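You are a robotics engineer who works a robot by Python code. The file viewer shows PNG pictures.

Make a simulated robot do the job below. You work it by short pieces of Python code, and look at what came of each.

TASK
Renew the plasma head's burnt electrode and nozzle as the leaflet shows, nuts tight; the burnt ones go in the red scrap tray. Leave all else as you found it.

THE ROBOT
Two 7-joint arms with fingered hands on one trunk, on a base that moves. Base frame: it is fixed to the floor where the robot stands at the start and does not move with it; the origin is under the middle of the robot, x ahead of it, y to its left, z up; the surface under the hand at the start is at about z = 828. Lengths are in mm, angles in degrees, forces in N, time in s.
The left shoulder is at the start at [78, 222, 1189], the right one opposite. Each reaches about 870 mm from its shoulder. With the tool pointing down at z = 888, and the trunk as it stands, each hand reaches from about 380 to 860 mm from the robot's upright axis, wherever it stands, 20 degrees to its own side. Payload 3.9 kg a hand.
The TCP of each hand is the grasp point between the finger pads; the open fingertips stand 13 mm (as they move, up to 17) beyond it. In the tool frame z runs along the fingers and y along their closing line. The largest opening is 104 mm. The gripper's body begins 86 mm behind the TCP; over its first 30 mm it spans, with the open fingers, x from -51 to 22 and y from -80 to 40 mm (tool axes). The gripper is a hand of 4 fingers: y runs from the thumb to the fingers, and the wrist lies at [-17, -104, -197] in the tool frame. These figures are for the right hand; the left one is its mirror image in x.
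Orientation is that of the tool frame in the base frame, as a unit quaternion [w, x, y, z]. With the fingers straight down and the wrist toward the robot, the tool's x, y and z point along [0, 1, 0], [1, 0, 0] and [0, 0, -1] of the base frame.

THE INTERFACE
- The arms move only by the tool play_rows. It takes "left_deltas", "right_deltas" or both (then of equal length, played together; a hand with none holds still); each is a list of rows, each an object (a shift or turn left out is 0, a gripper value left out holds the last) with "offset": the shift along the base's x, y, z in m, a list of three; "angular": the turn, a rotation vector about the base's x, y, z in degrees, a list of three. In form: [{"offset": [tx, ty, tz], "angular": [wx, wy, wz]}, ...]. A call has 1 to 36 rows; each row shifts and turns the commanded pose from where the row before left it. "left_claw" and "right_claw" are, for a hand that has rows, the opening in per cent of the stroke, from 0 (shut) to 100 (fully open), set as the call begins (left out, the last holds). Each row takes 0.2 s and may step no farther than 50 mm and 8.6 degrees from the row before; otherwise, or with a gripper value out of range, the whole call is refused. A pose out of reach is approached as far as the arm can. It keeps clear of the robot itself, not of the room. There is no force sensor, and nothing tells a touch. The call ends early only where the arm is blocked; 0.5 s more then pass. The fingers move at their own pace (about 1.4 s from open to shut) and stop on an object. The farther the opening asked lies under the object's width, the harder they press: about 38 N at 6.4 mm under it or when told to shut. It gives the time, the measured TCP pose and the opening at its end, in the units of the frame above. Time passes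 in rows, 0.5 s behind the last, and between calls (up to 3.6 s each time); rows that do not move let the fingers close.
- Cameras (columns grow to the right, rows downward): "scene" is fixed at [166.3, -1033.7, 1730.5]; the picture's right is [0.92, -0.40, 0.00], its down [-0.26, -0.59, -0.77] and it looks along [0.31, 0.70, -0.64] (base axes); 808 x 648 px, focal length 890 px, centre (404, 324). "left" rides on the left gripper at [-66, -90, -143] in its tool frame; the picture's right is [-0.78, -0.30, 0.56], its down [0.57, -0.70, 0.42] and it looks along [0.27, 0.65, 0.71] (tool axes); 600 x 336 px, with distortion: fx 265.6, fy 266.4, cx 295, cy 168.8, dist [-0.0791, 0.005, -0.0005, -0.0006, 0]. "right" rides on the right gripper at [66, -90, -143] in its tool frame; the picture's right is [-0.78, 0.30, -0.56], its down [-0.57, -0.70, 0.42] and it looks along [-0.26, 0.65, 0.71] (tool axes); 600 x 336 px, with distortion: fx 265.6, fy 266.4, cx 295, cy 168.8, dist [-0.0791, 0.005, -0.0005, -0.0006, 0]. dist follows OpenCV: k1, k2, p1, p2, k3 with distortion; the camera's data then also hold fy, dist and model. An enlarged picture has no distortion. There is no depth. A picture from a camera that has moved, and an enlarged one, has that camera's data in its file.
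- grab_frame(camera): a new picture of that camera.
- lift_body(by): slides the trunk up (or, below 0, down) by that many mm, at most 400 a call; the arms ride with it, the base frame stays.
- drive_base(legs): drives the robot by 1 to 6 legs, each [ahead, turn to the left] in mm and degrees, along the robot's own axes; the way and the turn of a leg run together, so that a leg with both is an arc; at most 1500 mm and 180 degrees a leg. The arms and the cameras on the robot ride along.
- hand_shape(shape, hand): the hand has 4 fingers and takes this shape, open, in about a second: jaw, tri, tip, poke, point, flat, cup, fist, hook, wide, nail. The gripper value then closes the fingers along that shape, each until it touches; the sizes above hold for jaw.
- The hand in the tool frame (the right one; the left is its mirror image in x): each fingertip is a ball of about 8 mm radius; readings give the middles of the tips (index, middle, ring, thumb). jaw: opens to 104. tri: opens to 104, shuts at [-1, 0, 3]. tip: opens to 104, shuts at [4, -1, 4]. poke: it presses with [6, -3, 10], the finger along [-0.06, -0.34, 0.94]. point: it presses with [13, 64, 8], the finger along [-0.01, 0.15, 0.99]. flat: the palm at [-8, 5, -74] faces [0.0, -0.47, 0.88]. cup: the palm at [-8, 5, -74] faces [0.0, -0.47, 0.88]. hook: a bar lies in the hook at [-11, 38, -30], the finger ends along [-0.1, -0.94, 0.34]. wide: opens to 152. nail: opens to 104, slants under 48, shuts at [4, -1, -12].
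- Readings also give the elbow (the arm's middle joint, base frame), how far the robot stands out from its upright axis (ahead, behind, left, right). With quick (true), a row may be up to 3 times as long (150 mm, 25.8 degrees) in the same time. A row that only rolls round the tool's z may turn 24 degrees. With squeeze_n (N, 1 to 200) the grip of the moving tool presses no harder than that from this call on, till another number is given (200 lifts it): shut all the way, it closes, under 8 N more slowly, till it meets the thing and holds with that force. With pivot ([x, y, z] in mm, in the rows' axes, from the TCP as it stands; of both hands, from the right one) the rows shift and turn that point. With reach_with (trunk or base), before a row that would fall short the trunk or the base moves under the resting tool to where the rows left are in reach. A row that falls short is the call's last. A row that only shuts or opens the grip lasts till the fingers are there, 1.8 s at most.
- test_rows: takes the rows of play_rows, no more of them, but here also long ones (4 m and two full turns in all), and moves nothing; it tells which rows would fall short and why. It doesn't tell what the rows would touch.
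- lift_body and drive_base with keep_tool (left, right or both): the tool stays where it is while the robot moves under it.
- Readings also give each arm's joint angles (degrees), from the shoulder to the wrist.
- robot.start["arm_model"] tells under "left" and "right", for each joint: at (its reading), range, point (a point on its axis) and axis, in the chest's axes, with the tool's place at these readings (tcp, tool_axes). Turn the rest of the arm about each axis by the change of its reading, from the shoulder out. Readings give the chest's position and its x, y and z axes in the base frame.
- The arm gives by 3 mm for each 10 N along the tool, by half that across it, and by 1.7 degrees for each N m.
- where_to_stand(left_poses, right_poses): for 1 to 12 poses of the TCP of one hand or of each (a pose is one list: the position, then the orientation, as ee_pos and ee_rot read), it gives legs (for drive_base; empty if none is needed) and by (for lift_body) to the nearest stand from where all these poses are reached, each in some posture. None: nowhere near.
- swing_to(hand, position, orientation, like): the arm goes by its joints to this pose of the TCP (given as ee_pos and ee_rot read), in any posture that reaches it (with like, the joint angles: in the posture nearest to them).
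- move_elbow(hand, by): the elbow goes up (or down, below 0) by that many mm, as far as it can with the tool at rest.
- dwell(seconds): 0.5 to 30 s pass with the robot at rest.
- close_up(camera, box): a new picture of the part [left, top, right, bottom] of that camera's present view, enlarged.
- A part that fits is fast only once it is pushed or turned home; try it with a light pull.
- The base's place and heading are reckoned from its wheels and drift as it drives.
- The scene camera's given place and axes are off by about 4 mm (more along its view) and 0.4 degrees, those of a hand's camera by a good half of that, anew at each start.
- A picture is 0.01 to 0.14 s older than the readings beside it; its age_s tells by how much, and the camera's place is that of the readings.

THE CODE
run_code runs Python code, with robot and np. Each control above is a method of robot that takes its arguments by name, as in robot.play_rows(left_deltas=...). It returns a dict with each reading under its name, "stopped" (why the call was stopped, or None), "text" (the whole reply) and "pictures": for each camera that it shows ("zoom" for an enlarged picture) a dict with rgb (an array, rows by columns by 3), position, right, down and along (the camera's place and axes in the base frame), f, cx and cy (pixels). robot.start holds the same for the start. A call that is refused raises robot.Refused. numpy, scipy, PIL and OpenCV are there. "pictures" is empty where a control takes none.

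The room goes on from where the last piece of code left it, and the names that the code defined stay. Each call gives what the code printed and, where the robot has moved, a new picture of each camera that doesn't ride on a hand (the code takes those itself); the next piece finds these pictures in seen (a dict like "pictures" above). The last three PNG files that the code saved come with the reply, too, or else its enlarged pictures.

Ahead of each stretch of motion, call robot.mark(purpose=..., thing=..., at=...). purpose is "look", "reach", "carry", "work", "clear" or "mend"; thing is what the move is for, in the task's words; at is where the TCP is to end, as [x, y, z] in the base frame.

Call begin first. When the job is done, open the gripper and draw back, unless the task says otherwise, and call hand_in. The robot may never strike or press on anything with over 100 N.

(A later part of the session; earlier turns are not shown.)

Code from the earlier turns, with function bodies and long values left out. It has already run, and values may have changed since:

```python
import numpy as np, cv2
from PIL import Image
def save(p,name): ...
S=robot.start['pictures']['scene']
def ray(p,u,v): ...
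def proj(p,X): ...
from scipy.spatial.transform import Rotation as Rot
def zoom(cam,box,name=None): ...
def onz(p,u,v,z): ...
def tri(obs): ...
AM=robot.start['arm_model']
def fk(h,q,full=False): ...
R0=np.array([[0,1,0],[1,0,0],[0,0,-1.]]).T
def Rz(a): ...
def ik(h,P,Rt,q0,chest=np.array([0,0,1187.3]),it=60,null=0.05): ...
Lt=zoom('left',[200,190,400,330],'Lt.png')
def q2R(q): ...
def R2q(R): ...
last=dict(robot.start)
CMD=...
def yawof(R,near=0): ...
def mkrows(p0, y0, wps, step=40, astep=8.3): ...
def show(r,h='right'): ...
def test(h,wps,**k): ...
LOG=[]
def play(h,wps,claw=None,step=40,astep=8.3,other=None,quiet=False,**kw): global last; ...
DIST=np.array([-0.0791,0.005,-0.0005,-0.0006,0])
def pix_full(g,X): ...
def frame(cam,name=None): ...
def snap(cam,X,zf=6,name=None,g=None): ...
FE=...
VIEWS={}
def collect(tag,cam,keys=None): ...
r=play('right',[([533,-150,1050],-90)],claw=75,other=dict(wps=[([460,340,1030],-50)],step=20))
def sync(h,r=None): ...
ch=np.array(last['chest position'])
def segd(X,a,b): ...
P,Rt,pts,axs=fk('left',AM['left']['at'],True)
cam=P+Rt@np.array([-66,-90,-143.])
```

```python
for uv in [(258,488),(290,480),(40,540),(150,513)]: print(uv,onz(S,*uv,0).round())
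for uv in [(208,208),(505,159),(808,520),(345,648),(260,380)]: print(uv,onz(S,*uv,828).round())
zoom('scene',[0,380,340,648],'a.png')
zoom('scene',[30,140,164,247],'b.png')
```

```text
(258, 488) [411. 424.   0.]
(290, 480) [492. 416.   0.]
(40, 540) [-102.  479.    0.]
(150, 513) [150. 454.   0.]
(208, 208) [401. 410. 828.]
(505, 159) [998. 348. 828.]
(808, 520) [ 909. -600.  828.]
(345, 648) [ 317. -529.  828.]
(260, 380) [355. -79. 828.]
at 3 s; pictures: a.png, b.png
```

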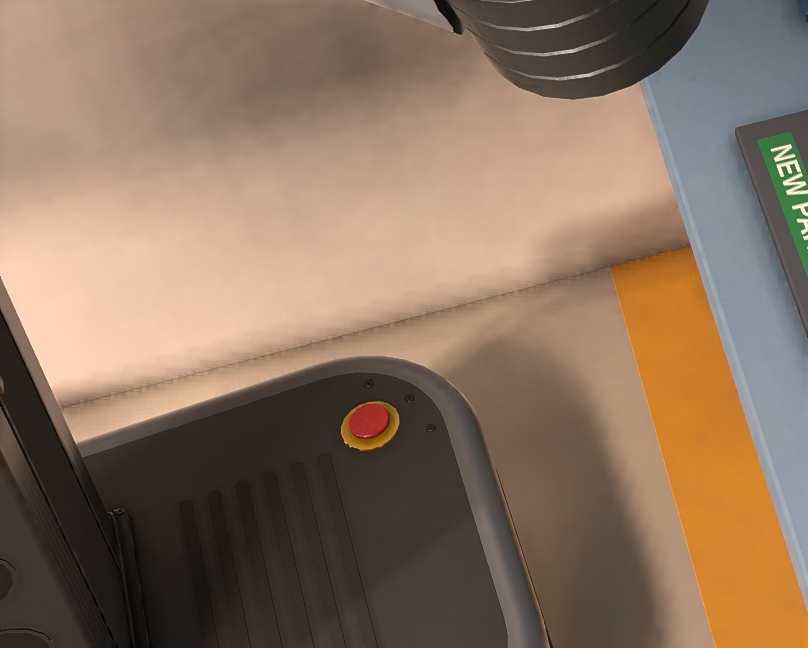

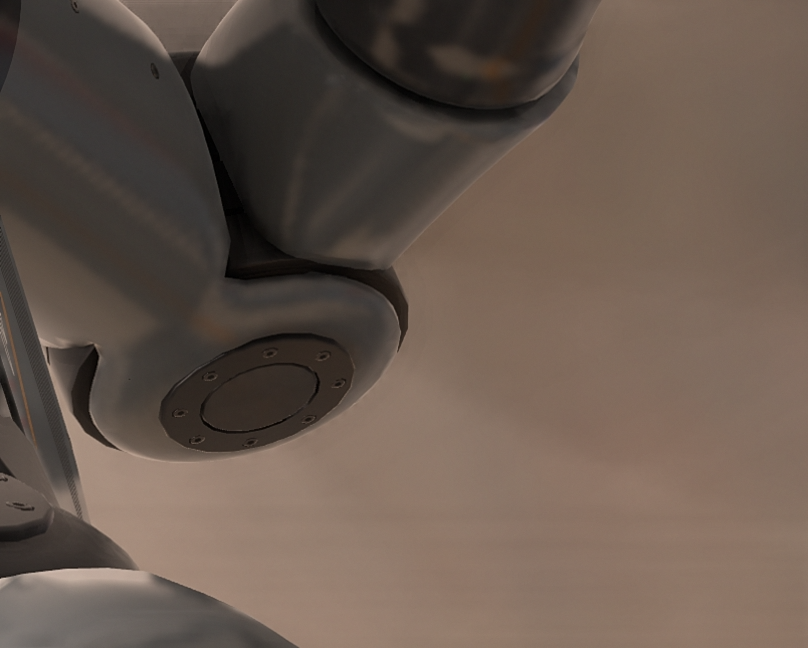

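```python
def camclear(h,q):
    P,Rt,pts,axs=fk(h,q,True); cam=P+Rt@np.array([66 if h=='right' else -66,-90,-143.]); return segd(cam,pts[3],pts[5])
for dz in (0,80,150):
  ch=np.array([0,0,1187.3+dz]); print('dz',dz)
  for P in ([523,-42,932],[528,18,890]):
    q,e,el=ik('right',np.array(P),Rz(-40)@R0,last['right_joint angles'],ch)
    out=[]
    for a in range(-40,-301,-20):
        q,e,el=ik('right',np.array(P),Rz(a)@R0,q,ch,it=25)
        if a%60==0: out.append((a,int(e),q.round().astype(int).tolist(),int(camclear('right',q))))
    print(P); [print('   ',o) for o in out]
  q,e,el=ik('left',CMD['left']['p'],CMD['left']['R'],last['left_joint angles'],ch,null=0); print(' left',q.round(),e,el.round())
```

```text
dz 0
[523, -42, 932]
    (-60, 0, [96, 35, -94, 90, -106, 97, -47], 99)
    (-120, 0, [98, 24, -104, 61, -72, 106, -10], 99)
    (-180, 0, [91, 29, -103, 53, -46, 100, 35], 85)
    (-240, 0, [83, 50, -95, 76, -41, 67, 85], 77)
    (-300, 0, [98, 63, -113, 102, -60, 23, 156], 99)
[528, 18, 890]
    (-60, 0, [95, 21, -96, 76, -106, 95, -46], 99)
    (-120, 0, [93, 8, -101, 42, -76, 107, -12], 99)
    (-180, 0, [85, 13, -96, 34, -54, 103, 34], 85)
    (-240, 0, [76, 37, -87, 66, -49, 67, 88], 78)
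    (-300, 0, [95, 50, -111, 94, -69, 20, 168], 99)
 left [  13.   31.    4.  140.   44. -107.   10.] 1.6422848916674622e-13 [167. 367. 953.]
dz 80
[523, -42, 932]
    (-60, 0, [87, 30, -95, 85, -113, 93, -45], 99)
    (-120, 0, [87, 19, -100, 54, -82, 103, -10], 99)
    (-180, 0, [80, 23, -96, 44, -57, 99, 32], 89)
    (-240, 0, [71, 44, -87, 69, -50, 66, 82], 80)
    (-300, 0, [83, 58, -106, 96, -71, 21, 159], 99)
[528, 18, 890]
    (-60, 0, [86, 16, -97, 69, -113, 91, -45], 99)
    (-120, 0, [82, 0, -96, 29, -88, 105, -17], 99)
    (-180, 0, [76, 0, -88, 12, -67, 104, 24], 92)
    (-240, 0, [64, 30, -78, 56, -61, 68, 85], 78)
    (-300, 0, [71, 46, -91, 86, -90, 27, 171], 99)
 left [  1.  28.  -2. 138.  36. -94.   4.] 1.677122118141442e-13 [ 106.  360. 1013.]
dz 150
[523, -42, 932]
    (-60, 0, [80, 25, -97, 78, -119, 89, -44], 99)
    (-120, 0, [78, 12, -97, 43, -90, 101, -13], 99)
    (-180, 0, [71, 14, -89, 30, -69, 99, 26], 93)
    (-240, 0, [60, 37, -79, 59, -60, 68, 79], 80)
    (-300, 0, [65, 53, -91, 88, -84, 24, 159], 99)
[528, 18, 890]
    (-60, 0, [78, 9, -99, 59, -119, 86, -46], 99)
    (-120, 49, [74, -19, -79, 2, -113, 99, -30], 99)
    (-180, 106, [64, -10, 21, 13, -164, 107, 18], 95)
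    (-240, 0, [40, 3, -12, 44, -131, 90, 74], 64)
    (-300, 0, [21, 15, -25, 79, -136, 61, 141], 96)
 left [ -6.  26.  -6. 133.  30. -82.  -1.] 2.0883330387988917e-13 [  67.  350. 1076.]
at 3 s; pictures: none, as the robot has not moved
```

```python
def Rof(yaw): return Rz(yaw)@R0
def mkrows(h,wps,step=40,astep=8.3):
    rows=[];p=np.array(CMD[h]['p'],float);y=CMD[h]['yaw'];R=CMD[h].get('R',Rof(y))
    res=Rot.from_matrix(R@Rof(y).T).as_rotvec()   # residual tilt
    for w in wps:
        P=p.copy() if w[0] is None else np.array(w[0],float);Y=y if w[1] is None else w[1]; st=w[2] if len(w)>2 else step
        d=P-p; a=Y-y
        ast=w[3] if len(w)>3 else astep
        n=max(1,int(np.ceil(max(np.linalg.norm(d)/st,abs(a)/ast)-1e-9)))
        for i in range(n):
            if np.linalg.norm(res)>1e-9:
                Rn=Rot.from_rotvec(res*(1-(i+1)/n)).as_matrix()@Rof(y+a*(i+1)/n)
                ang=np.degrees(Rot.from_matrix(Rn@R.T).as_rotvec()); R=Rn
            else: ang=np.array([0,0,a/n])
            rows.append({'offset':[float(v) for v in d/n/1000],'angular':[float(v) for v in ang]})
        res=np.zeros(3);p=P;y=Y;R=Rof(y)
    return rows,p,y
def play(h,wps,claw=None,step=40,astep=8.3,quiet=False,**kw):
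    global last
    rows,p,y=mkrows(h,wps,step,astep)
    assert len(rows)<=36,len(rows)
    a={h+'_deltas':rows}
    if claw is not None: a[h+'_claw']=float(claw)
    r=robot.play_rows(**a,**kw)
    CMD[h]['p']=p;CMD[h]['yaw']=y;CMD[h]['R']=Rof(y)
    last=r; LOG.append({k:v for k,v in r.items() if k!='pictures'})
    if not quiet or r['stopped']: show(r,h); print('   elbow',r[h+'_elbow'],'out',r['stands out'])
    if r['stopped']:
        print(r['text'])
        if 'measured one' in r['stopped']: sync(h,r)
        raise RuntimeError(r['stopped'])
    return r
def test(h,wps,step=1000,astep=40):
    rows,p,y=mkrows(h,wps,step,astep)
    r=robot.test_rows(**{h+'_deltas':rows}); print(len(rows),r['text']); return r
robot.mark(purpose='mend',thing='left elbow away from the wall',at=[471,238,1026])
r=robot.move_elbow(hand='left',by=-12); last=r; print(r['left_elbow'],r['left_joint angles'],r['stands out'],r['left_ee_pos'],r['left_ee_rot'],r['stopped'])
collect('L2','left')
test('right',[([525,-70,1030],-130),([523,-42,1000],-270)])
```

```text
[177.4, 337.8, 939.8] [14.7, 24.0, 4.8, 139.1, 39.5, -110.8, 5.5] [599.0, 235.0, 406.0, 519.0] [472.3, 237.6, 1024.8] [0.003, 0.841, 0.541, 0.003] None
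7 every row is in reach
right fingertips at the last pose, as now bent (base frame): [[513.0, 5.0, 995.0], [535.0, 4.0, 995.0], [553.0, -50.0, 1053.0], [523.0, -90.0, 996.0]]
at 4 s; pictures: scene, 078_zoom.png, 079_zoom.png, 080_zoom.png
```

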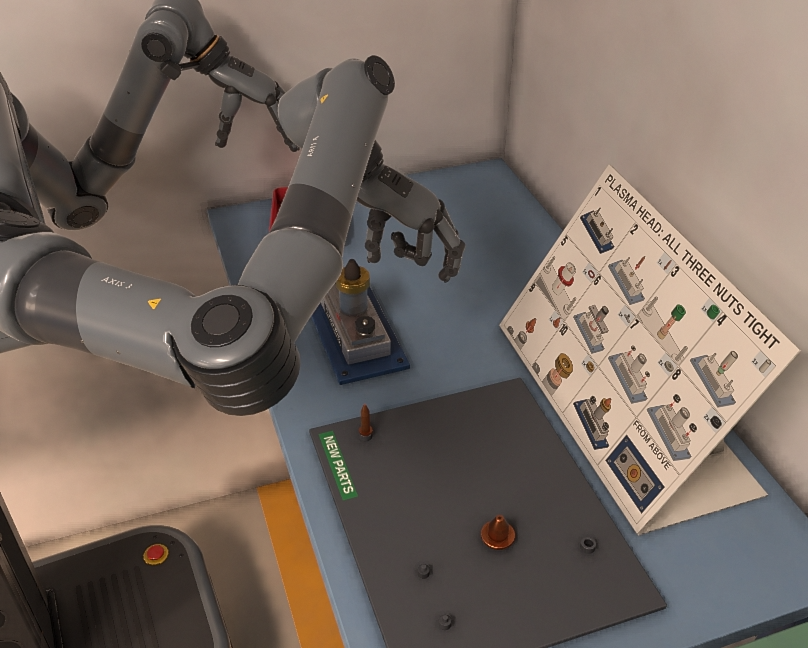

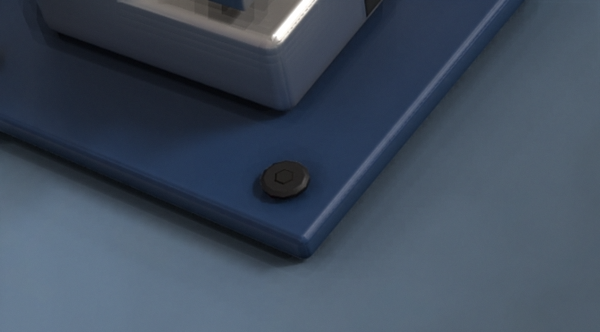

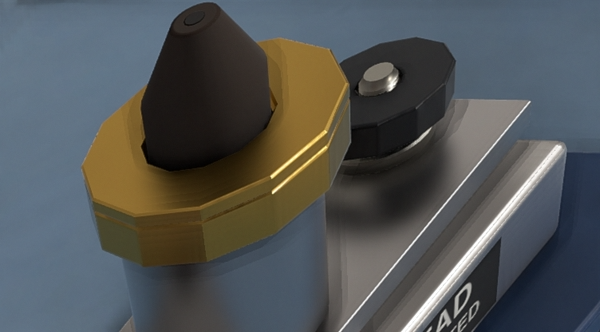

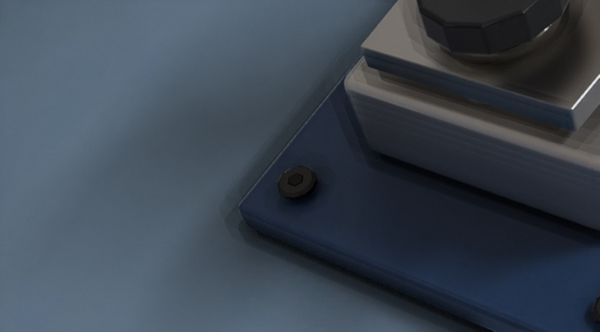

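```python
sync('left')
robot.mark(purpose='reach',thing='brass cap nut',at=[523,-42,932])
r=play('right',[([527,-85,1040],-115)])
collect('R2','right'); save(VIEWS['R2']['full'],'a.png')
r=play('right',[([524,-55,1015],-195)])
collect('R3','right'); save(VIEWS['R3']['full'],'b.png')
```

```text
right t 6.2 pos [526.1, -83.8, 1042.0] err [-0.9  1.2  2. ] yaw -115.2 cmd -115.0 tilt [0.25 0.06] w 78.2 stop None
   tips [[10.8, 46.8, 4.0], [-10.9, 47.0, 4.6], [-29.3, -7.5, -53.1], [0.4, -48.3, 3.8]] q [105.2, 36.7, -97.5, 70.3, -74.8, 115.0, -16.6]
   elbow [361.9, -258.1, 1297.3] out [652.0, 235.0, 405.0, 339.0]
right t 8.6 pos [526.4, -55.1, 1015.6] err [ 2.4 -0.1  0.6] yaw -195.3 cmd -195.0 tilt [ 0.05 -0.25] w 78.2 stop None
   tips [[10.8, 46.8, 4.0], [-10.9, 47.0, 4.6], [-29.3, -7.5, -53.1], [0.4, -48.3, 3.8]] q [99.0, 38.7, -105.1, 61.0, -35.2, 98.4, 48.3]
   elbow [365.1, -283.4, 1267.0] out [706.0, 235.0, 405.0, 362.0]
at 9 s; pictures: scene, a.png, b.png
```

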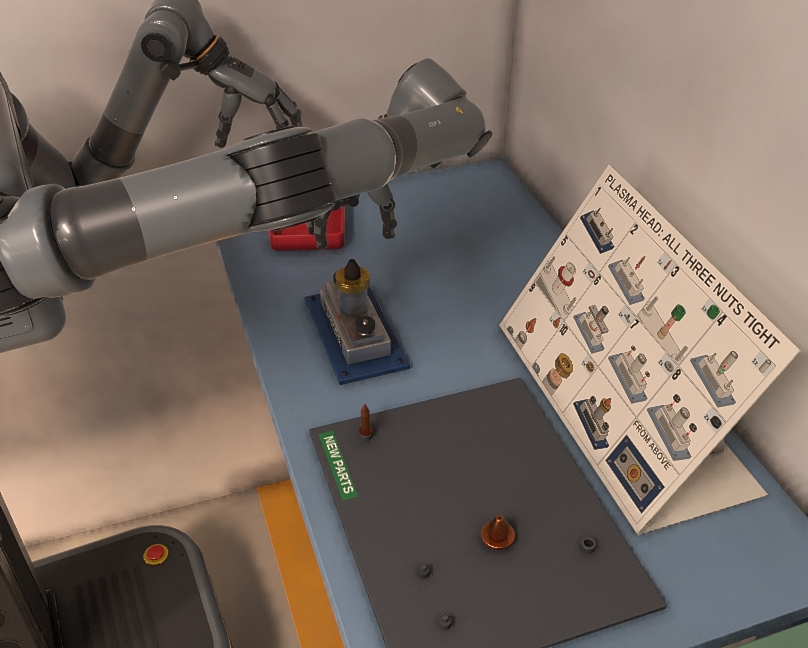

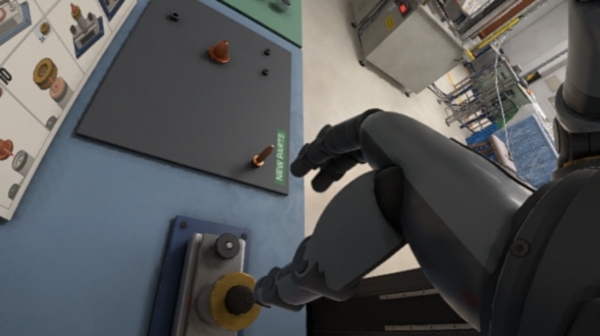

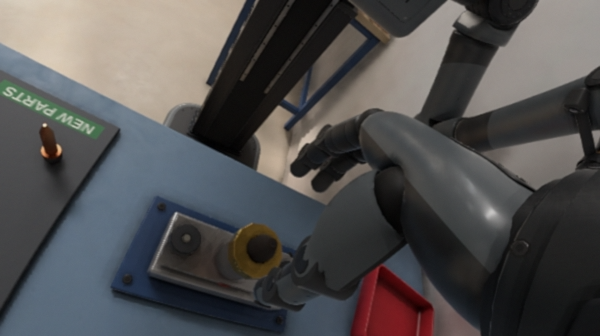

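```python
collect('S3','scene')
CAL={'right':np.zeros(6),'left':np.zeros(6),'scene':np.zeros(6)}
def corr(p,c=None,extra=None):
    c=CAL[p['cam']] if c is None else c
    A=np.array([p['right'],p['down'],p['along']]).T
    U,_,Vt=np.linalg.svd(A);A=U@Vt
    pos=np.array(p['position'])+A@c[:3]; A=A@Rot.from_rotvec(np.radians(c[3:6])).as_matrix()
    ex=p.get('extra') if extra is None else extra
    if ex is not None:
        pos=pos+ex[:3]; A=Rot.from_rotvec(np.radians(ex[3:6])).as_matrix()@A
    return pos,A
def P2(p,X,c=None,extra=None):
    pos,A=corr(p,c,extra); d=(np.atleast_2d(np.array(X,float))-pos)@A
    x=d[:,0]/d[:,2];y=d[:,1]/d[:,2]
    if 'dist' in p:
        r2=x*x+y*y;k=1+DIST[0]*r2+DIST[1]*r2*r2;x=x*k;y=y*k
    return np.c_[p['cx']+p['f']*x,p['cy']+p.get('fy',p['f'])*y]
def RAY(p,u,v):
    pos,A=corr(p); x=(u-p['cx'])/p['f'];y=(v-p['cy'])/p.get('fy',p['f'])
    if 'dist' in p:
        x0,y0=x,y
        for _ in range(20):
            r2=x*x+y*y;k=1+DIST[0]*r2+DIST[1]*r2*r2;x=x0/k;y=y0/k
    d=A@np.array([x,y,1]); return pos,d/np.linalg.norm(d)
def ONZ(p,u,v,z):
    o,d=RAY(p,u,v); return o+d*(z-o[2])/d[2]
def ortho(p,X,half=14,res=0.125):
    n=int(round(2*half/res)); t=(np.arange(n)-(n-1)/2)*res
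    # picture: up=+x, left=+y
    GX,GY=np.meshgrid(-t,-t,indexing='ij')
    W=np.c_[X[0]+GX.ravel(),X[1]+GY.ravel(),np.full(n*n,X[2])]
    uv=(P2(p,W)-0.5).astype(np.float32).reshape(n,n,2)
    return cv2.remap(p['rgb'],uv[...,0],uv[...,1],cv2.INTER_CUBIC)
def o2w(X,u,v,half=14,res=0.125):
    n=int(round(2*half/res)); return np.array([X[0]-(v-(n-1)/2)*res,X[1]-(u-(n-1)/2)*res,X[2]])
def gam(im,g=0.6): return (255*(im/255.)**g).astype(np.uint8)
def sheet(rows,name):
    Hh=max(i.shape[0] for r in rows for i in r);Ww=max(i.shape[1] for r in rows for i in r)
    out=np.zeros((len(rows)*(Hh+2),max(len(r) for r in rows)*(Ww+2),3),np.uint8)
    for a,r in enumerate(rows):
        for b,i in enumerate(r): out[a*(Hh+2):a*(Hh+2)+i.shape[0],b*(Ww+2):b*(Ww+2)+i.shape[1]]=i
    Image.fromarray(out).save(name)
def label(im,t):
    im=np.ascontiguousarray(im); cv2.putText(im,t,(3,14),cv2.FONT_HERSHEY_SIMPLEX,0.45,(255,255,0),1); return im
keys=['tip','sR','sL','nR','nL','fR','fL']
rows=[]
for t in ['R0','R1','R2','R3','L0','L2','S3']:
    rows.append([label(gam(ortho(VIEWS[t][k],FE[k],16,0.16)) if k in VIEWS[t] else np.zeros((200,200,3),np.uint8),t+k) for k in keys])
sheet(rows,'a.png')
```

```text
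at 9 s; pictures: a.png
```

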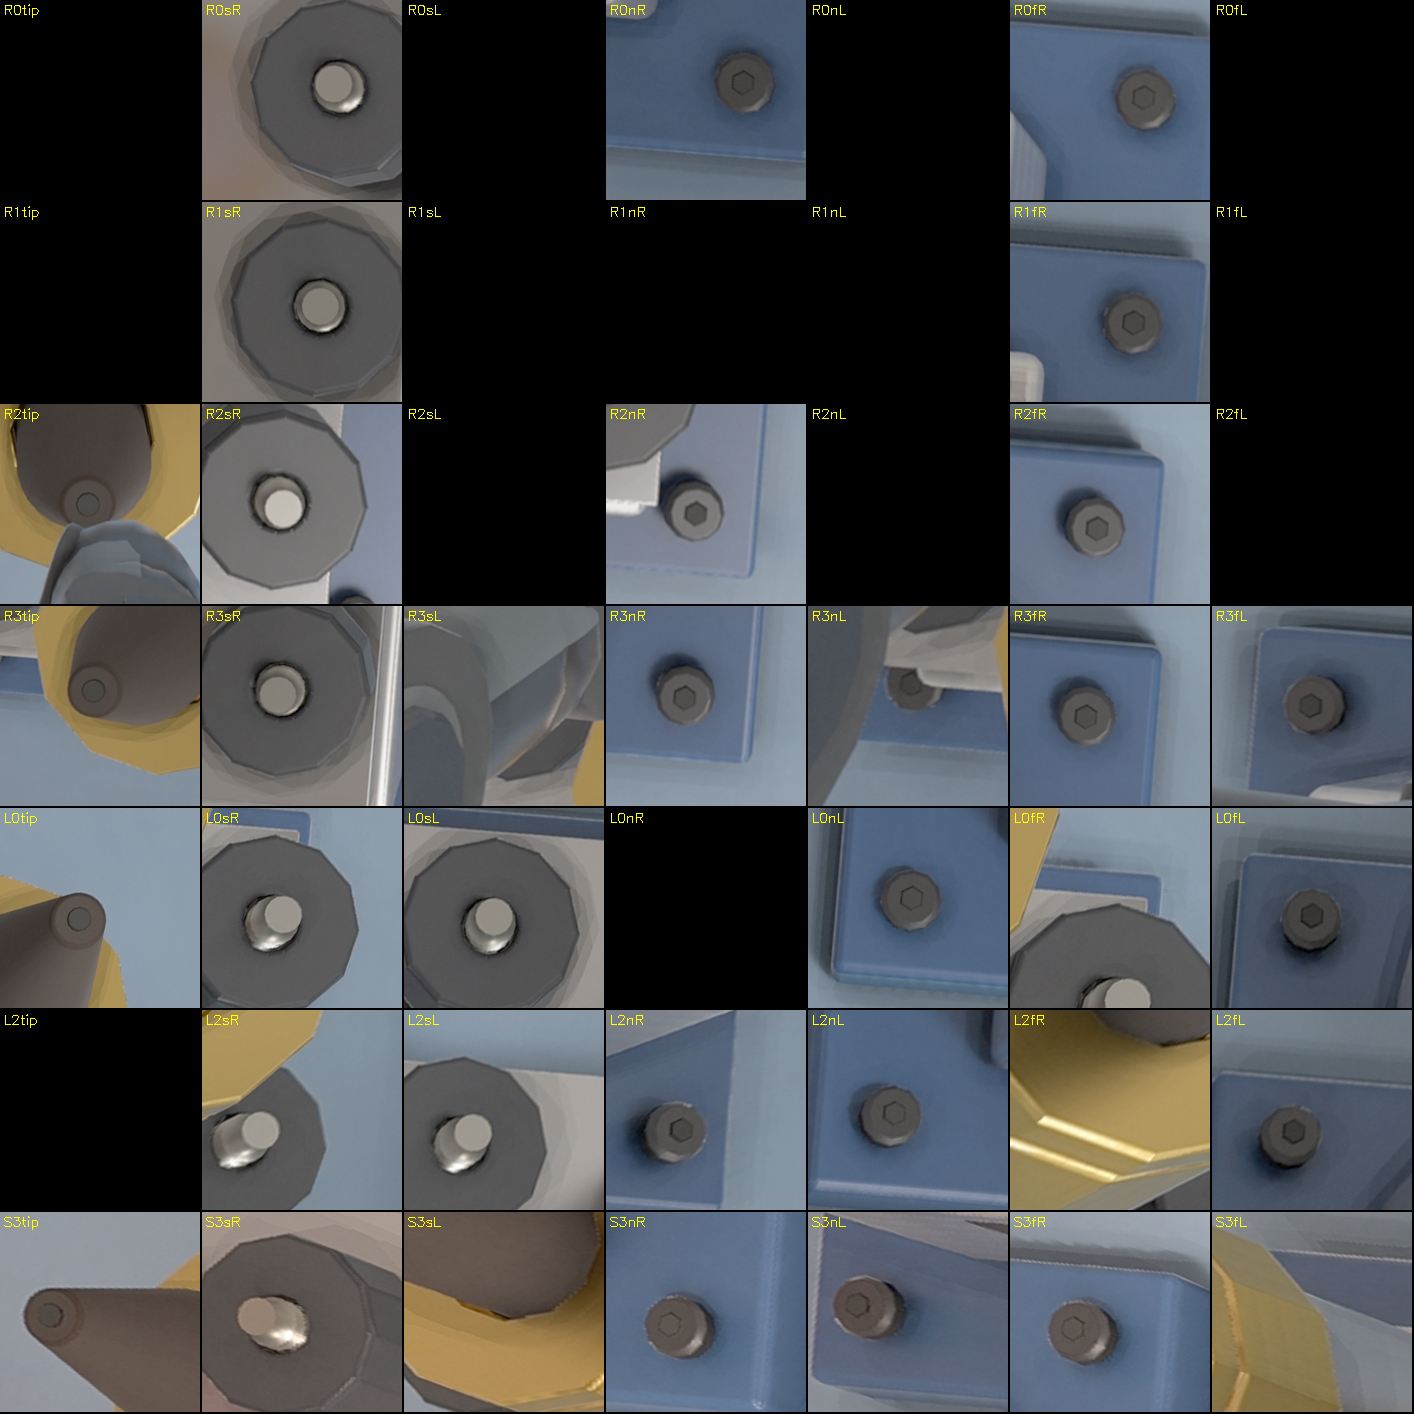

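```python
from scipy.optimize import least_squares
OBS=[] # (tag,key,pic,uv)
def addpick(tag,key,su,sv,X=None,pic=None,half=16,res=0.16):
    n=int(round(2*half/res))+2; u=su%n; v=sv%n; p=pic or VIEWS[tag][key]
    W=o2w(FE[key] if X is None else X,u,v,half,res); OBS.append((tag,key,p,P2(p,W)[0]))
picks={'R0':dict(sR=(333,84),nR=(743,82),fR=(1143,97)),'R1':dict(sR=(320,306),fR=(1133,322)),
'R2':dict(tip=(88,504),sR=(283,509),nR=(695,513),fR=(1097,528)),
'R3':dict(tip=(93,690),sR=(279,693),nR=(684,697),nL=(910,684),fR=(1086,716),fL=(1310,706)),
'L0':dict(tip=(79,918),sR=(283,914),sL=(494,916),nL=(911,898),fL=(1312,915)),
'L2':dict(sR=(260,1130),sL=(472,1133),nR=(681,1130),nL=(894,1113),fL=(1294,1131)),
'S3':dict(tip=(50,1314),sR=(256,1316),nR=(669,1324),nL=(857,1304),fR=(1073,1328))}
for t,d in picks.items():
    for k,(a,b) in d.items(): addpick(t,k,a,b)
FREE={}
def headpts(h):
    cx,cy,hd,a,b,s,zs,zst,zt=h; Rr=Rz(hd); C=np.array([cx,cy,0])
    L=dict(tip=[0,0,zt],sR=[0,-s,zst],sL=[0,s,zst],nR=[-a,-b,zs],nL=[-a,b,zs],fR=[a,-b,zs],fL=[a,b,zs])
    return {k:C+Rr@np.array(v) for k,v in L.items()}
HEAD=np.array([523,-42,-4,44,92,60,838,899,966.])
EXTRA={}
def bundle(sp=0.4,sa=0.1,verbose=True):
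    global HEAD
    tags=sorted({o[0] for o in OBS if o[2]['cam']!='scene'}); cams=['right','left','scene']; fk_=list(FREE)
    def unpack(x):
        return x[:9],{c:x[9+6*i:15+6*i] for i,c in enumerate(cams)},{t:x[27+6*i:33+6*i] for i,t in enumerate(tags)},{k:x[27+6*len(tags)+3*i:30+6*len(tags)+3*i] for i,k in enumerate(fk_)}
    def f(x):
        h,cal,ex,fr=unpack(x); pts=headpts(h); pts.update(fr); r=[]
        for t,k,p,uv in OBS:
            dist=np.linalg.norm(pts[k]-p['position'])
            r+=list((P2(p,pts[k],cal[p['cam']],ex.get(t,np.zeros(6)))[0]-uv)/p['f']*dist/0.2)
        for c in cams:
            s=np.array([2.5,2.5,2.5,.25,.25,.25]) if c!='scene' else np.array([4,4,8,.4,.4,.4])
            r+=list(cal[c]/s)
        for t in tags: r+=list(ex[t]/np.array([sp]*3+[sa]*3))
        return np.array(r)
    x0=np.r_[HEAD,np.concatenate([CAL[c] for c in cams]),np.concatenate([EXTRA.get(t,np.zeros(6)) for t in tags]),np.concatenate([FREE[k] for k in fk_]) if fk_ else []]
    s=least_squares(f,x0,loss='soft_l1',f_scale=2)
    HEAD,cal,ex,fr=unpack(s.x); CAL.update(cal); EXTRA.update(ex); FREE.update(fr)
    sd=np.sqrt(np.diag(np.linalg.inv(s.jac.T@s.jac)))
    if verbose:
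        print('head',HEAD.round(2),'sd',sd[:9].round(2)); 
        for i,c in enumerate(cams): print(c,CAL[c].round(2),sd[9+6*i:15+6*i].round(2))
        for t in tags: print(t,ex[t].round(2))
        print({k:v.round(1) for k,v in FREE.items()})
        rr=s.fun[:2*len(OBS)].reshape(-1,2)*0.2; n=np.linalg.norm(rr,axis=1); print('rms',np.sqrt((n**2).mean()).round(2),[(OBS[i][0],OBS[i][1],n[i].round(2)) for i in np.argsort(-n)[:4]])
    for t,V in VIEWS.items():
        if t in EXTRA:
            for p in V.values(): p['extra']=EXTRA[t]
    FE.update({k:v.copy() for k,v in headpts(HEAD).items()}); FE.update({k:v.copy() for k,v in FREE.items()})
bundle()
```

```text
head [523.52 -40.89  -4.67  43.01  92.99  59.99 831.38 892.35 959.63] sd [0.41 0.45 0.12 0.14 0.31 0.21 2.21 2.09 1.99]
right [-1.72 -1.74 -3.31 -0.11 -0.17  0.04] [1.1  0.91 1.42 0.1  0.09 0.11]
left [ 1.03  1.24  0.07 -0.05 -0.25  0.01] [1.33 1.41 1.45 0.13 0.1  0.11]
scene [ 0.78  1.57  0.55 -0.28  0.12 -0.17] [2.53 2.6  4.16 0.11 0.11 0.11]
L0 [-0.13  0.05 -0.22  0.04  0.03  0.02]
L2 [ 0.07 -0.09  0.19 -0.03 -0.04 -0.  ]
R0 [-0.31  0.01 -0.06  0.01  0.12 -0.  ]
R1 [ 0.22 -0.11 -0.06 -0.02 -0.05 -0.  ]
R2 [ 0.16 -0.02 -0.21 -0.05  0.02  0.  ]
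R3 [-0.03  0.17  0.41  0.01 -0.03 -0.  ]
{}
rms 0.11 [('R3', 'sR', np.float64(0.24)), ('R2', 'fR', np.float64(0.23)), ('R2', 'sR', np.float64(0.21)), ('R3', 'nR', np.float64(0.2))]
at 9 s; pictures: none, as the robot has not moved
```

```python
def HC(x=0,y=0,z=0): return np.array([HEAD[0],HEAD[1],0])+Rz(HEAD[2])@np.array([x,y,z],float)
def circ(C,r,n=72): 
    t=np.linspace(0,2*np.pi,n+1); return np.c_[C[0]+r*np.cos(t),C[1]+r*np.sin(t),np.full(n+1,C[2])]
def over(p,curves,sc=1,g=0.7):
    im=gam(p['rgb'],g)
    if sc!=1: im=cv2.resize(im,None,fx=sc,fy=sc,interpolation=cv2.INTER_CUBIC)
    im=np.ascontiguousarray(im); cols=[(255,0,0),(0,255,0),(0,255,255),(255,0,255),(255,255,0),(255,255,255)]
    for i,c in enumerate(curves):
        uv=P2(p,c)*sc-0.5; cv2.polylines(im,[(uv*16).round().astype(np.int32)],False,cols[i%6],1,cv2.LINE_AA,4)
    return im
def zon(p,u,v,C,r):
    # height at which the pixel ray meets the near side of a vertical cylinder
    o,d=RAY(p,u,v); a=d[:2]@d[:2]; oc=o[:2]-np.array(C[:2]); b=oc@d[:2]; disc=b*b-a*(oc@oc-r*r)
    t=(-b-np.sqrt(max(disc,0)))/a; return o+t*d
Sx=snap('scene',HC(0,-20,890),6); Lx=snap('left',HC(0,10,890),2.4)
cv=[circ(HC(0,0,935),26),circ(HC(0,0,919),26),circ(HC(0,-60,889),14),circ(HC(0,-60,878),14),circ(HC(0,60,889),14),circ(HC(0,0,872),20)]
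Image.fromarray(over(Sx,cv,1.5)).save('a.png');Image.fromarray(over(Lx,cv,2)).save('b.png')
```

```text
at 9 s; pictures: a.png, b.png
```

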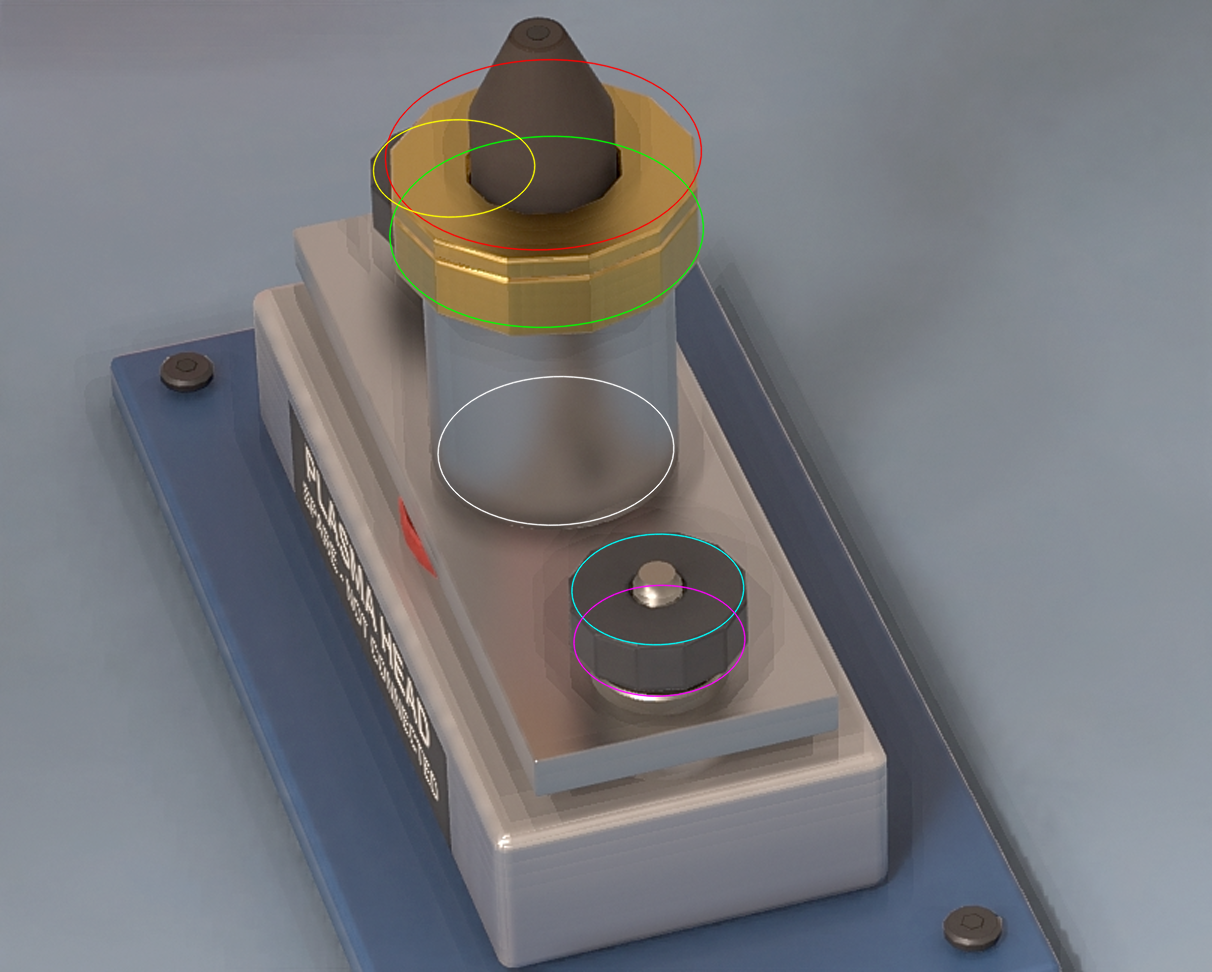

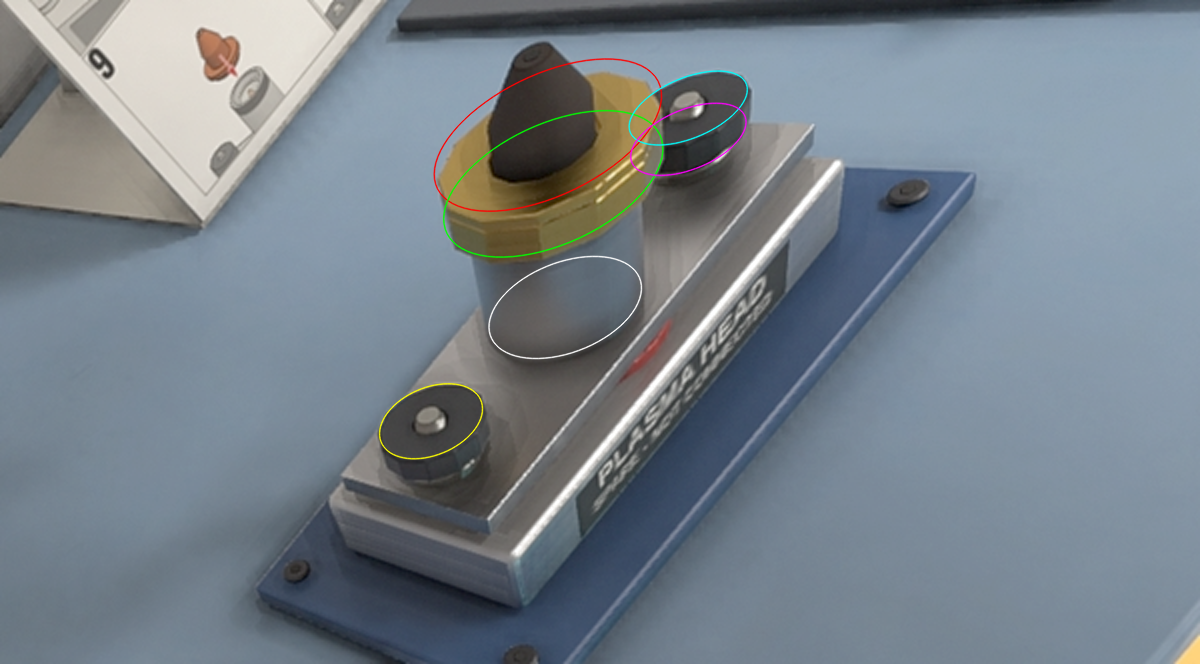

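```python
FE['el']=np.array([456,-243,880.]);
test('right',[([523.5,-40.9,972],-290),([523.5,-40.9,928.5],-290),(None,10)])
robot.mark(purpose='reach',thing='brass cap nut',at=[523.5,-40.9,928.5])
r=play('right',[([523.5,-40.9,972],-290)],claw=66)
collect('R4','right'); save(VIEWS['R4']['full'],'b.png')
rows=[[label(gam(ortho(VIEWS[t][k],FE[k],16,0.16)) if k in VIEWS[t] else np.zeros((200,200,3),np.uint8),t+k) for k in keys] for t in ['R4']]
sheet(rows,'a.png')
```

```text
12 every row is in reach
right fingertips at the last pose, as now bent (base frame): [[568.0, -22.0, 924.0], [572.0, -44.0, 924.0], [522.0, -72.0, 982.0], [476.0, -49.0, 925.0]]
right t 11.6 pos [522.8, -39.3, 972.5] err [-0.7  1.6  0.5] yaw -290.1 cmd -290.0 tilt [-0.05  0.36] w 67.3 stop None
   tips [[11.6, 42.1, 3.9], [-10.7, 42.0, 3.8], [-29.3, -7.5, -53.1], [0.3, -42.4, 3.4]] q [105.6, 63.7, -118.9, 101.9, -37.1, 27.0, 130.6]
   elbow [303.9, -386.3, 1311.4] out [583.0, 235.0, 405.0, 466.0]
at 12 s; pictures: scene, b.png, a.png
```

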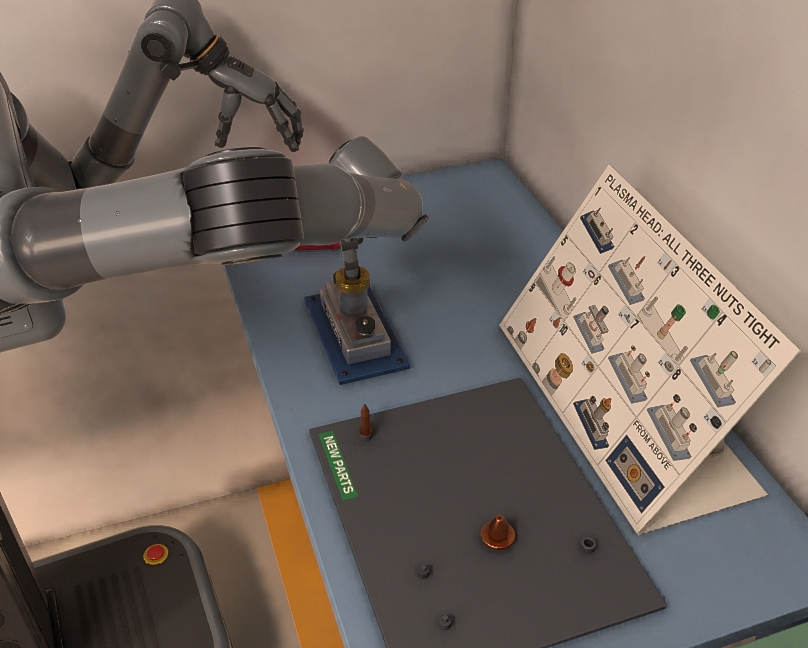

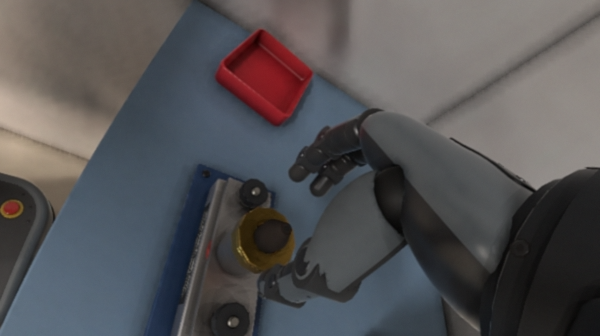

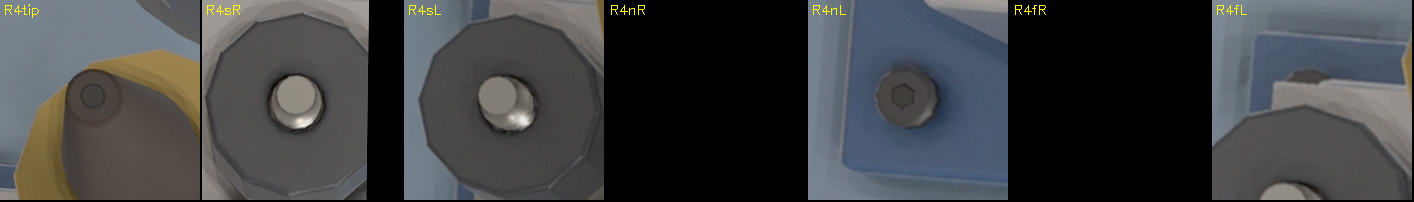

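```python
for k,(a,b) in dict(tip=(93,96),sR=(296,95),sL=(498,95),nL=(903,96)).items(): addpick('R4',k,a,b)
bundle()
C=HC(0,0,0); print(C)
r=play('right',[([C[0],C[1],928.5],None,22)])
r=play('right',[(None,None)],claw=0)
def tipsW(r=None,h='right'):
    r=r or last; return np.array(r[h+'_ee_pos'])+np.array(r[h+'_fingertips'])@q2R(r[h+'_ee_rot']).T
def circ3(P):
    A=2*(P[1:,:2]-P[0,:2]);b=(P[1:,:2]**2).sum(1)-(P[0,:2]**2).sum();c=np.linalg.solve(A,b);return c,np.linalg.norm(P[0,:2]-c)
def gripc(r=None,h='right'):
    r=r or last;T=np.array(r[h+'_fingertips'])[[0,1,3]];c,R=circ3(T);W=tipsW(r,h)[[0,1,3]];cw,_=circ3(W)
    print('grip centre tool',c.round(1),'R-8 %.1f'%(R-8),'world',cw.round(1),'z',W[:,2].round(1))
gripc()
G1=snap('right',HC(0,0,930),3,'a.png'); snap('left',HC(0,0,925),4,'b.png'); snap('scene',HC(0,0,925),6,'c.png')
```

```text
head [523.77 -40.57  -4.72  43.03  93.    60.   831.43 892.41 959.68] sd [0.32 0.32 0.12 0.12 0.26 0.18 2.12 2.02 1.95]
right [-1.78 -1.48 -3.59 -0.11 -0.15  0.12] [1.09 0.87 1.4  0.09 0.09 0.1 ]
left [ 0.49  1.38  0.28 -0.02 -0.24  0.04] [1.26 1.23 1.43 0.12 0.1  0.11]
scene [ 0.29  1.46  0.66 -0.28  0.15 -0.14] [2.48 2.55 3.73 0.11 0.11 0.11]
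L0 [-0.1   0.01 -0.24  0.03  0.02  0.02]
L2 [ 0.07 -0.03  0.21 -0.02 -0.03 -0.01]
R0 [-0.23  0.05 -0.03  0.03  0.1  -0.  ]
R1 [ 0.31 -0.1  -0.07 -0.01 -0.07 -0.01]
R2 [ 0.17 -0.04 -0.23 -0.03  0.02  0.01]
R3 [-0.09  0.36  0.43  0.06 -0.04  0.01]
R4 [-0.12 -0.22 -0.02  0.    0.04 -0.02]
{}
rms 0.11 [('R3', 'sR', np.float64(0.28)), ('R2', 'fR', np.float64(0.22)), ('R2', 'sR', np.float64(0.21)), ('R3', 'nR', np.float64(0.19))]
[523.76692429 -40.57276603   0.        ]
right t 12.4 pos [523.7, -39.0, 929.6] err [-0.1  1.6  1.1] yaw -290.0 cmd -290.0 tilt [0.06 0.34] w 67.3 stop None
   tips [[11.6, 42.1, 3.9], [-10.7, 42.0, 3.8], [-29.3, -7.5, -53.1], [0.3, -42.4, 3.4]] q [100.3, 61.0, -118.9, 100.3, -37.5, 23.0, 128.1]
   elbow [314.4, -380.6, 1288.8] out [580.0, 235.0, 405.0, 462.0]
right t 13.9 pos [523.6, -39.4, 929.4] err [-0.2  1.2  0.9] yaw -289.9 cmd -290.0 tilt [-0.07  0.25] w 41.8 stop None
   tips [[9.7, 27.0, 4.5], [-11.4, 26.9, 2.8], [-29.8, -7.1, -55.2], [0.0, -32.3, 1.9]] q [100.3, 61.0, -119.0, 100.4, -37.6, 23.0, 128.1]
   elbow [314.4, -380.6, 1288.8] out [580.0, 235.0, 405.0, 462.0]
grip centre tool [-0.7 -1.7] R-8 22.6 world [523.7 -41.3] z [925.  926.7 927.4]
at 14 s; pictures: scene, a.png, b.png, c.png
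```

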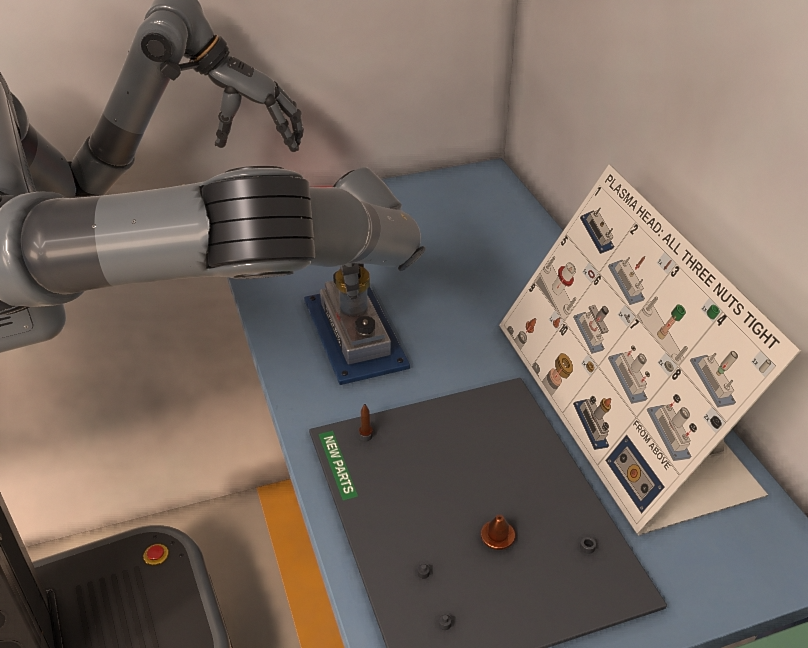

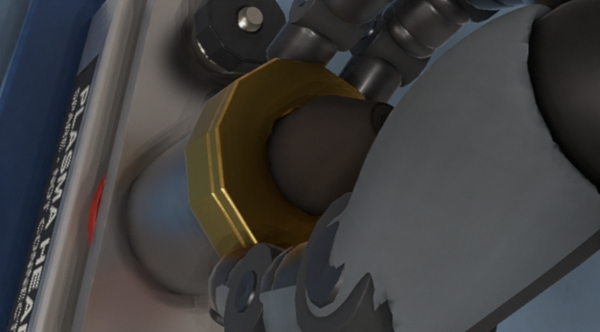

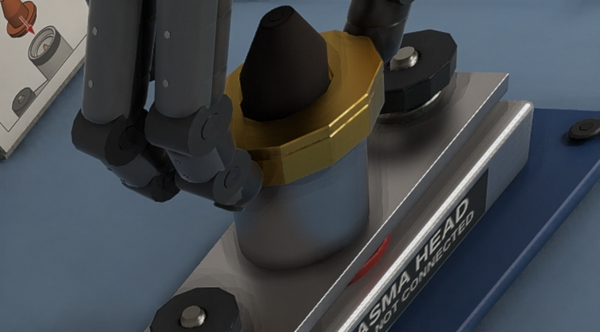

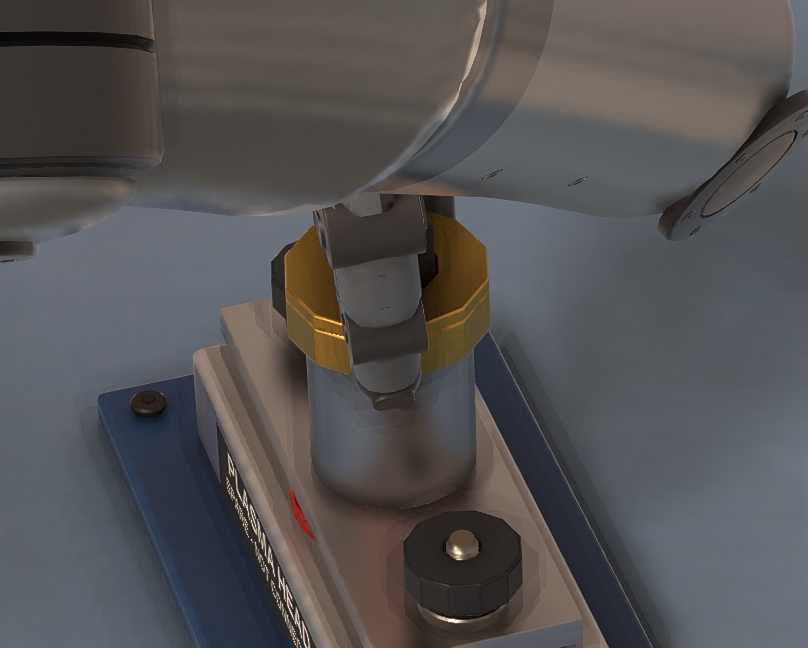

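```python
def nutview(C,z,name='a.png',half=32,res=0.16,cams=('left','right','scene'),rad=None,zf=dict(left=5,right=3,scene=6)):
    ims=[];ps=[]
    for c in cams:
        p=snap(c,[C[0],C[1],z],zf[c]); ps.append(p)
        if p is None: continue
        im=np.ascontiguousarray(gam(ortho(p,[C[0],C[1],z],half,res))); n=im.shape[0]
        for rr in (rad or []): cv2.circle(im,(int((n-1)*8),int((n-1)*8)),int(rr/res*16),(255,0,0),1,cv2.LINE_AA,4)
        ims.append(label(im,c))
    return ims,ps
i0,_=nutview(C,932,rad=[25.5])
robot.mark(purpose='work',thing='brass cap nut',at=[523.8,-40.6,929])
r=play('right',[(None,-245)])
gripc()
i1,_=nutview(C,932,rad=[25.5]); sheet([i0,i1],'a.png')
```

```text
right t 15.5 pos [522.0, -40.7, 929.5] err [-1.8 -0.1  1. ] yaw -245.0 cmd -245.0 tilt [0.17 0.27] w 34.8 stop None
   tips [[9.7, 27.0, 4.5], [-10.7, 27.3, 3.9], [-29.5, -5.0, -64.5], [-1.2, -31.6, 2.7]] q [89.1, 51.5, -104.9, 80.1, -32.1, 59.3, 84.3]
   elbow [343.0, -352.0, 1235.5] out [648.0, 235.0, 405.0, 434.0]
grip centre tool [-0.9 -1.3] R-8 22.3 world [523.4 -41.5] z [925.  925.7 926.7]
at 15 s; pictures: scene, a.png
```

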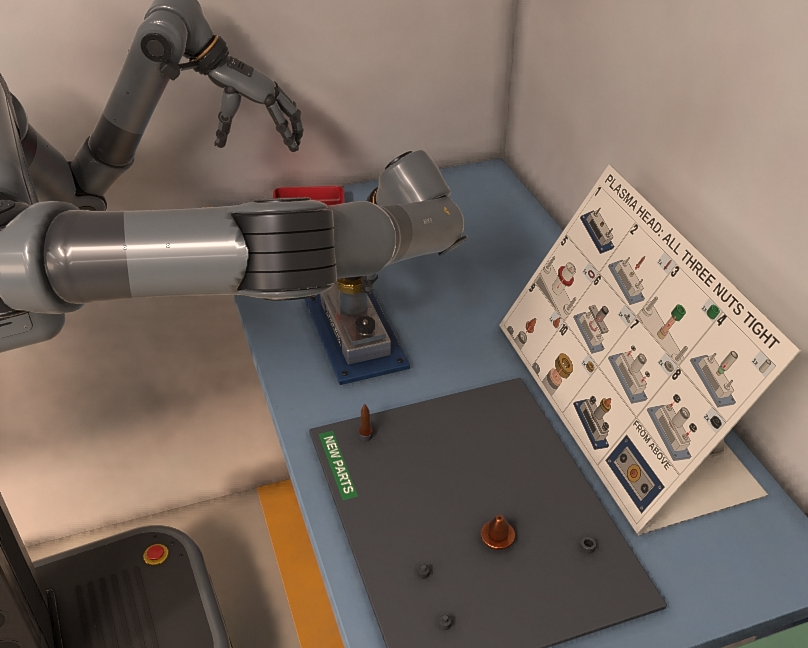

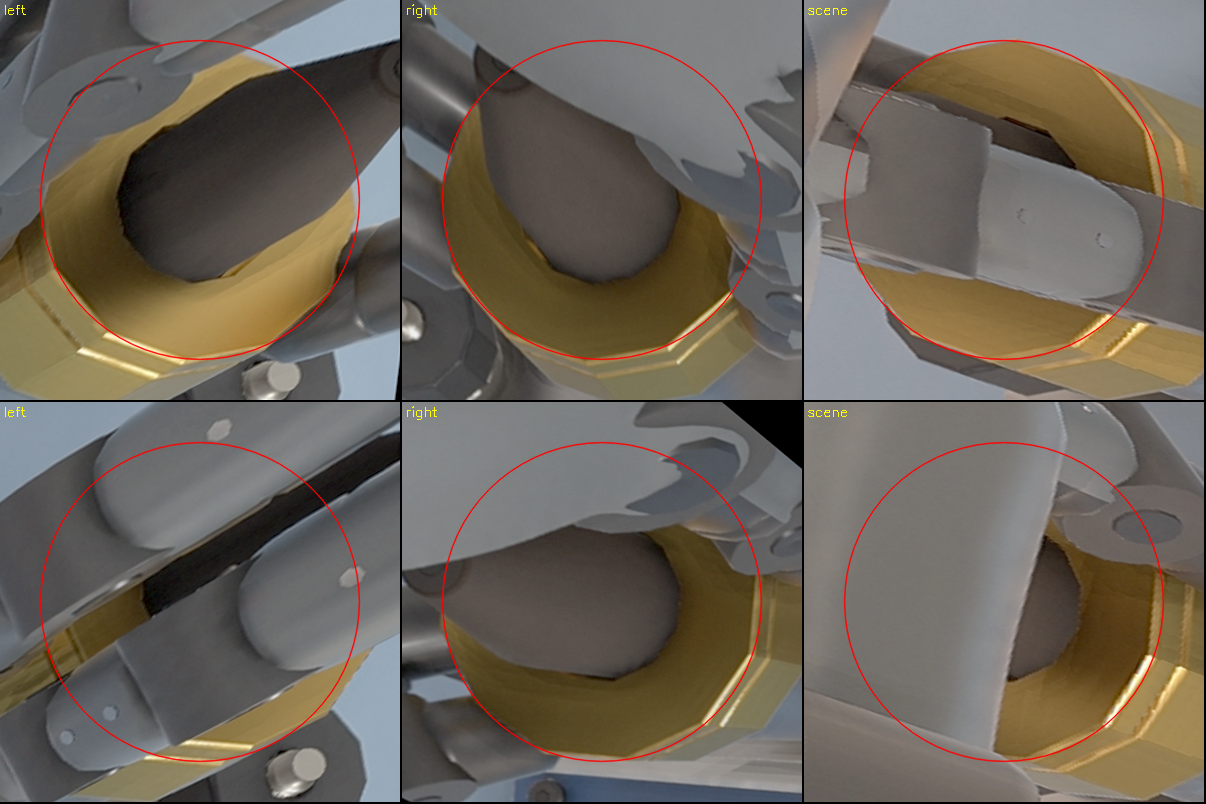

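```python
G2=snap('right',HC(0,0,930),3)
print(G1['cx'],G1['cy'],G2['cx'],G2['cy'])
def same(p,ref):
    s=p['f']/ref['f'];M=np.array([[s,0,p['cx']-s*ref['cx']],[0,s,p['cy']-s*ref['cy']]])
    return cv2.warpAffine(p['rgb'],M,ref['rgb'].shape[1::-1],flags=cv2.WARP_INVERSE_MAP|cv2.INTER_CUBIC)
up=lambda im,s=2:cv2.resize(im,None,fx=s,fy=s,interpolation=cv2.INTER_CUBIC)
sheet([[up(gam(G1['rgb'][:,130:430])),up(gam(same(G2,G1)[:,130:430]))]],'a.png')
```

```text
299.6 2.2 302.6 5.0
at 15 s; pictures: a.png
```

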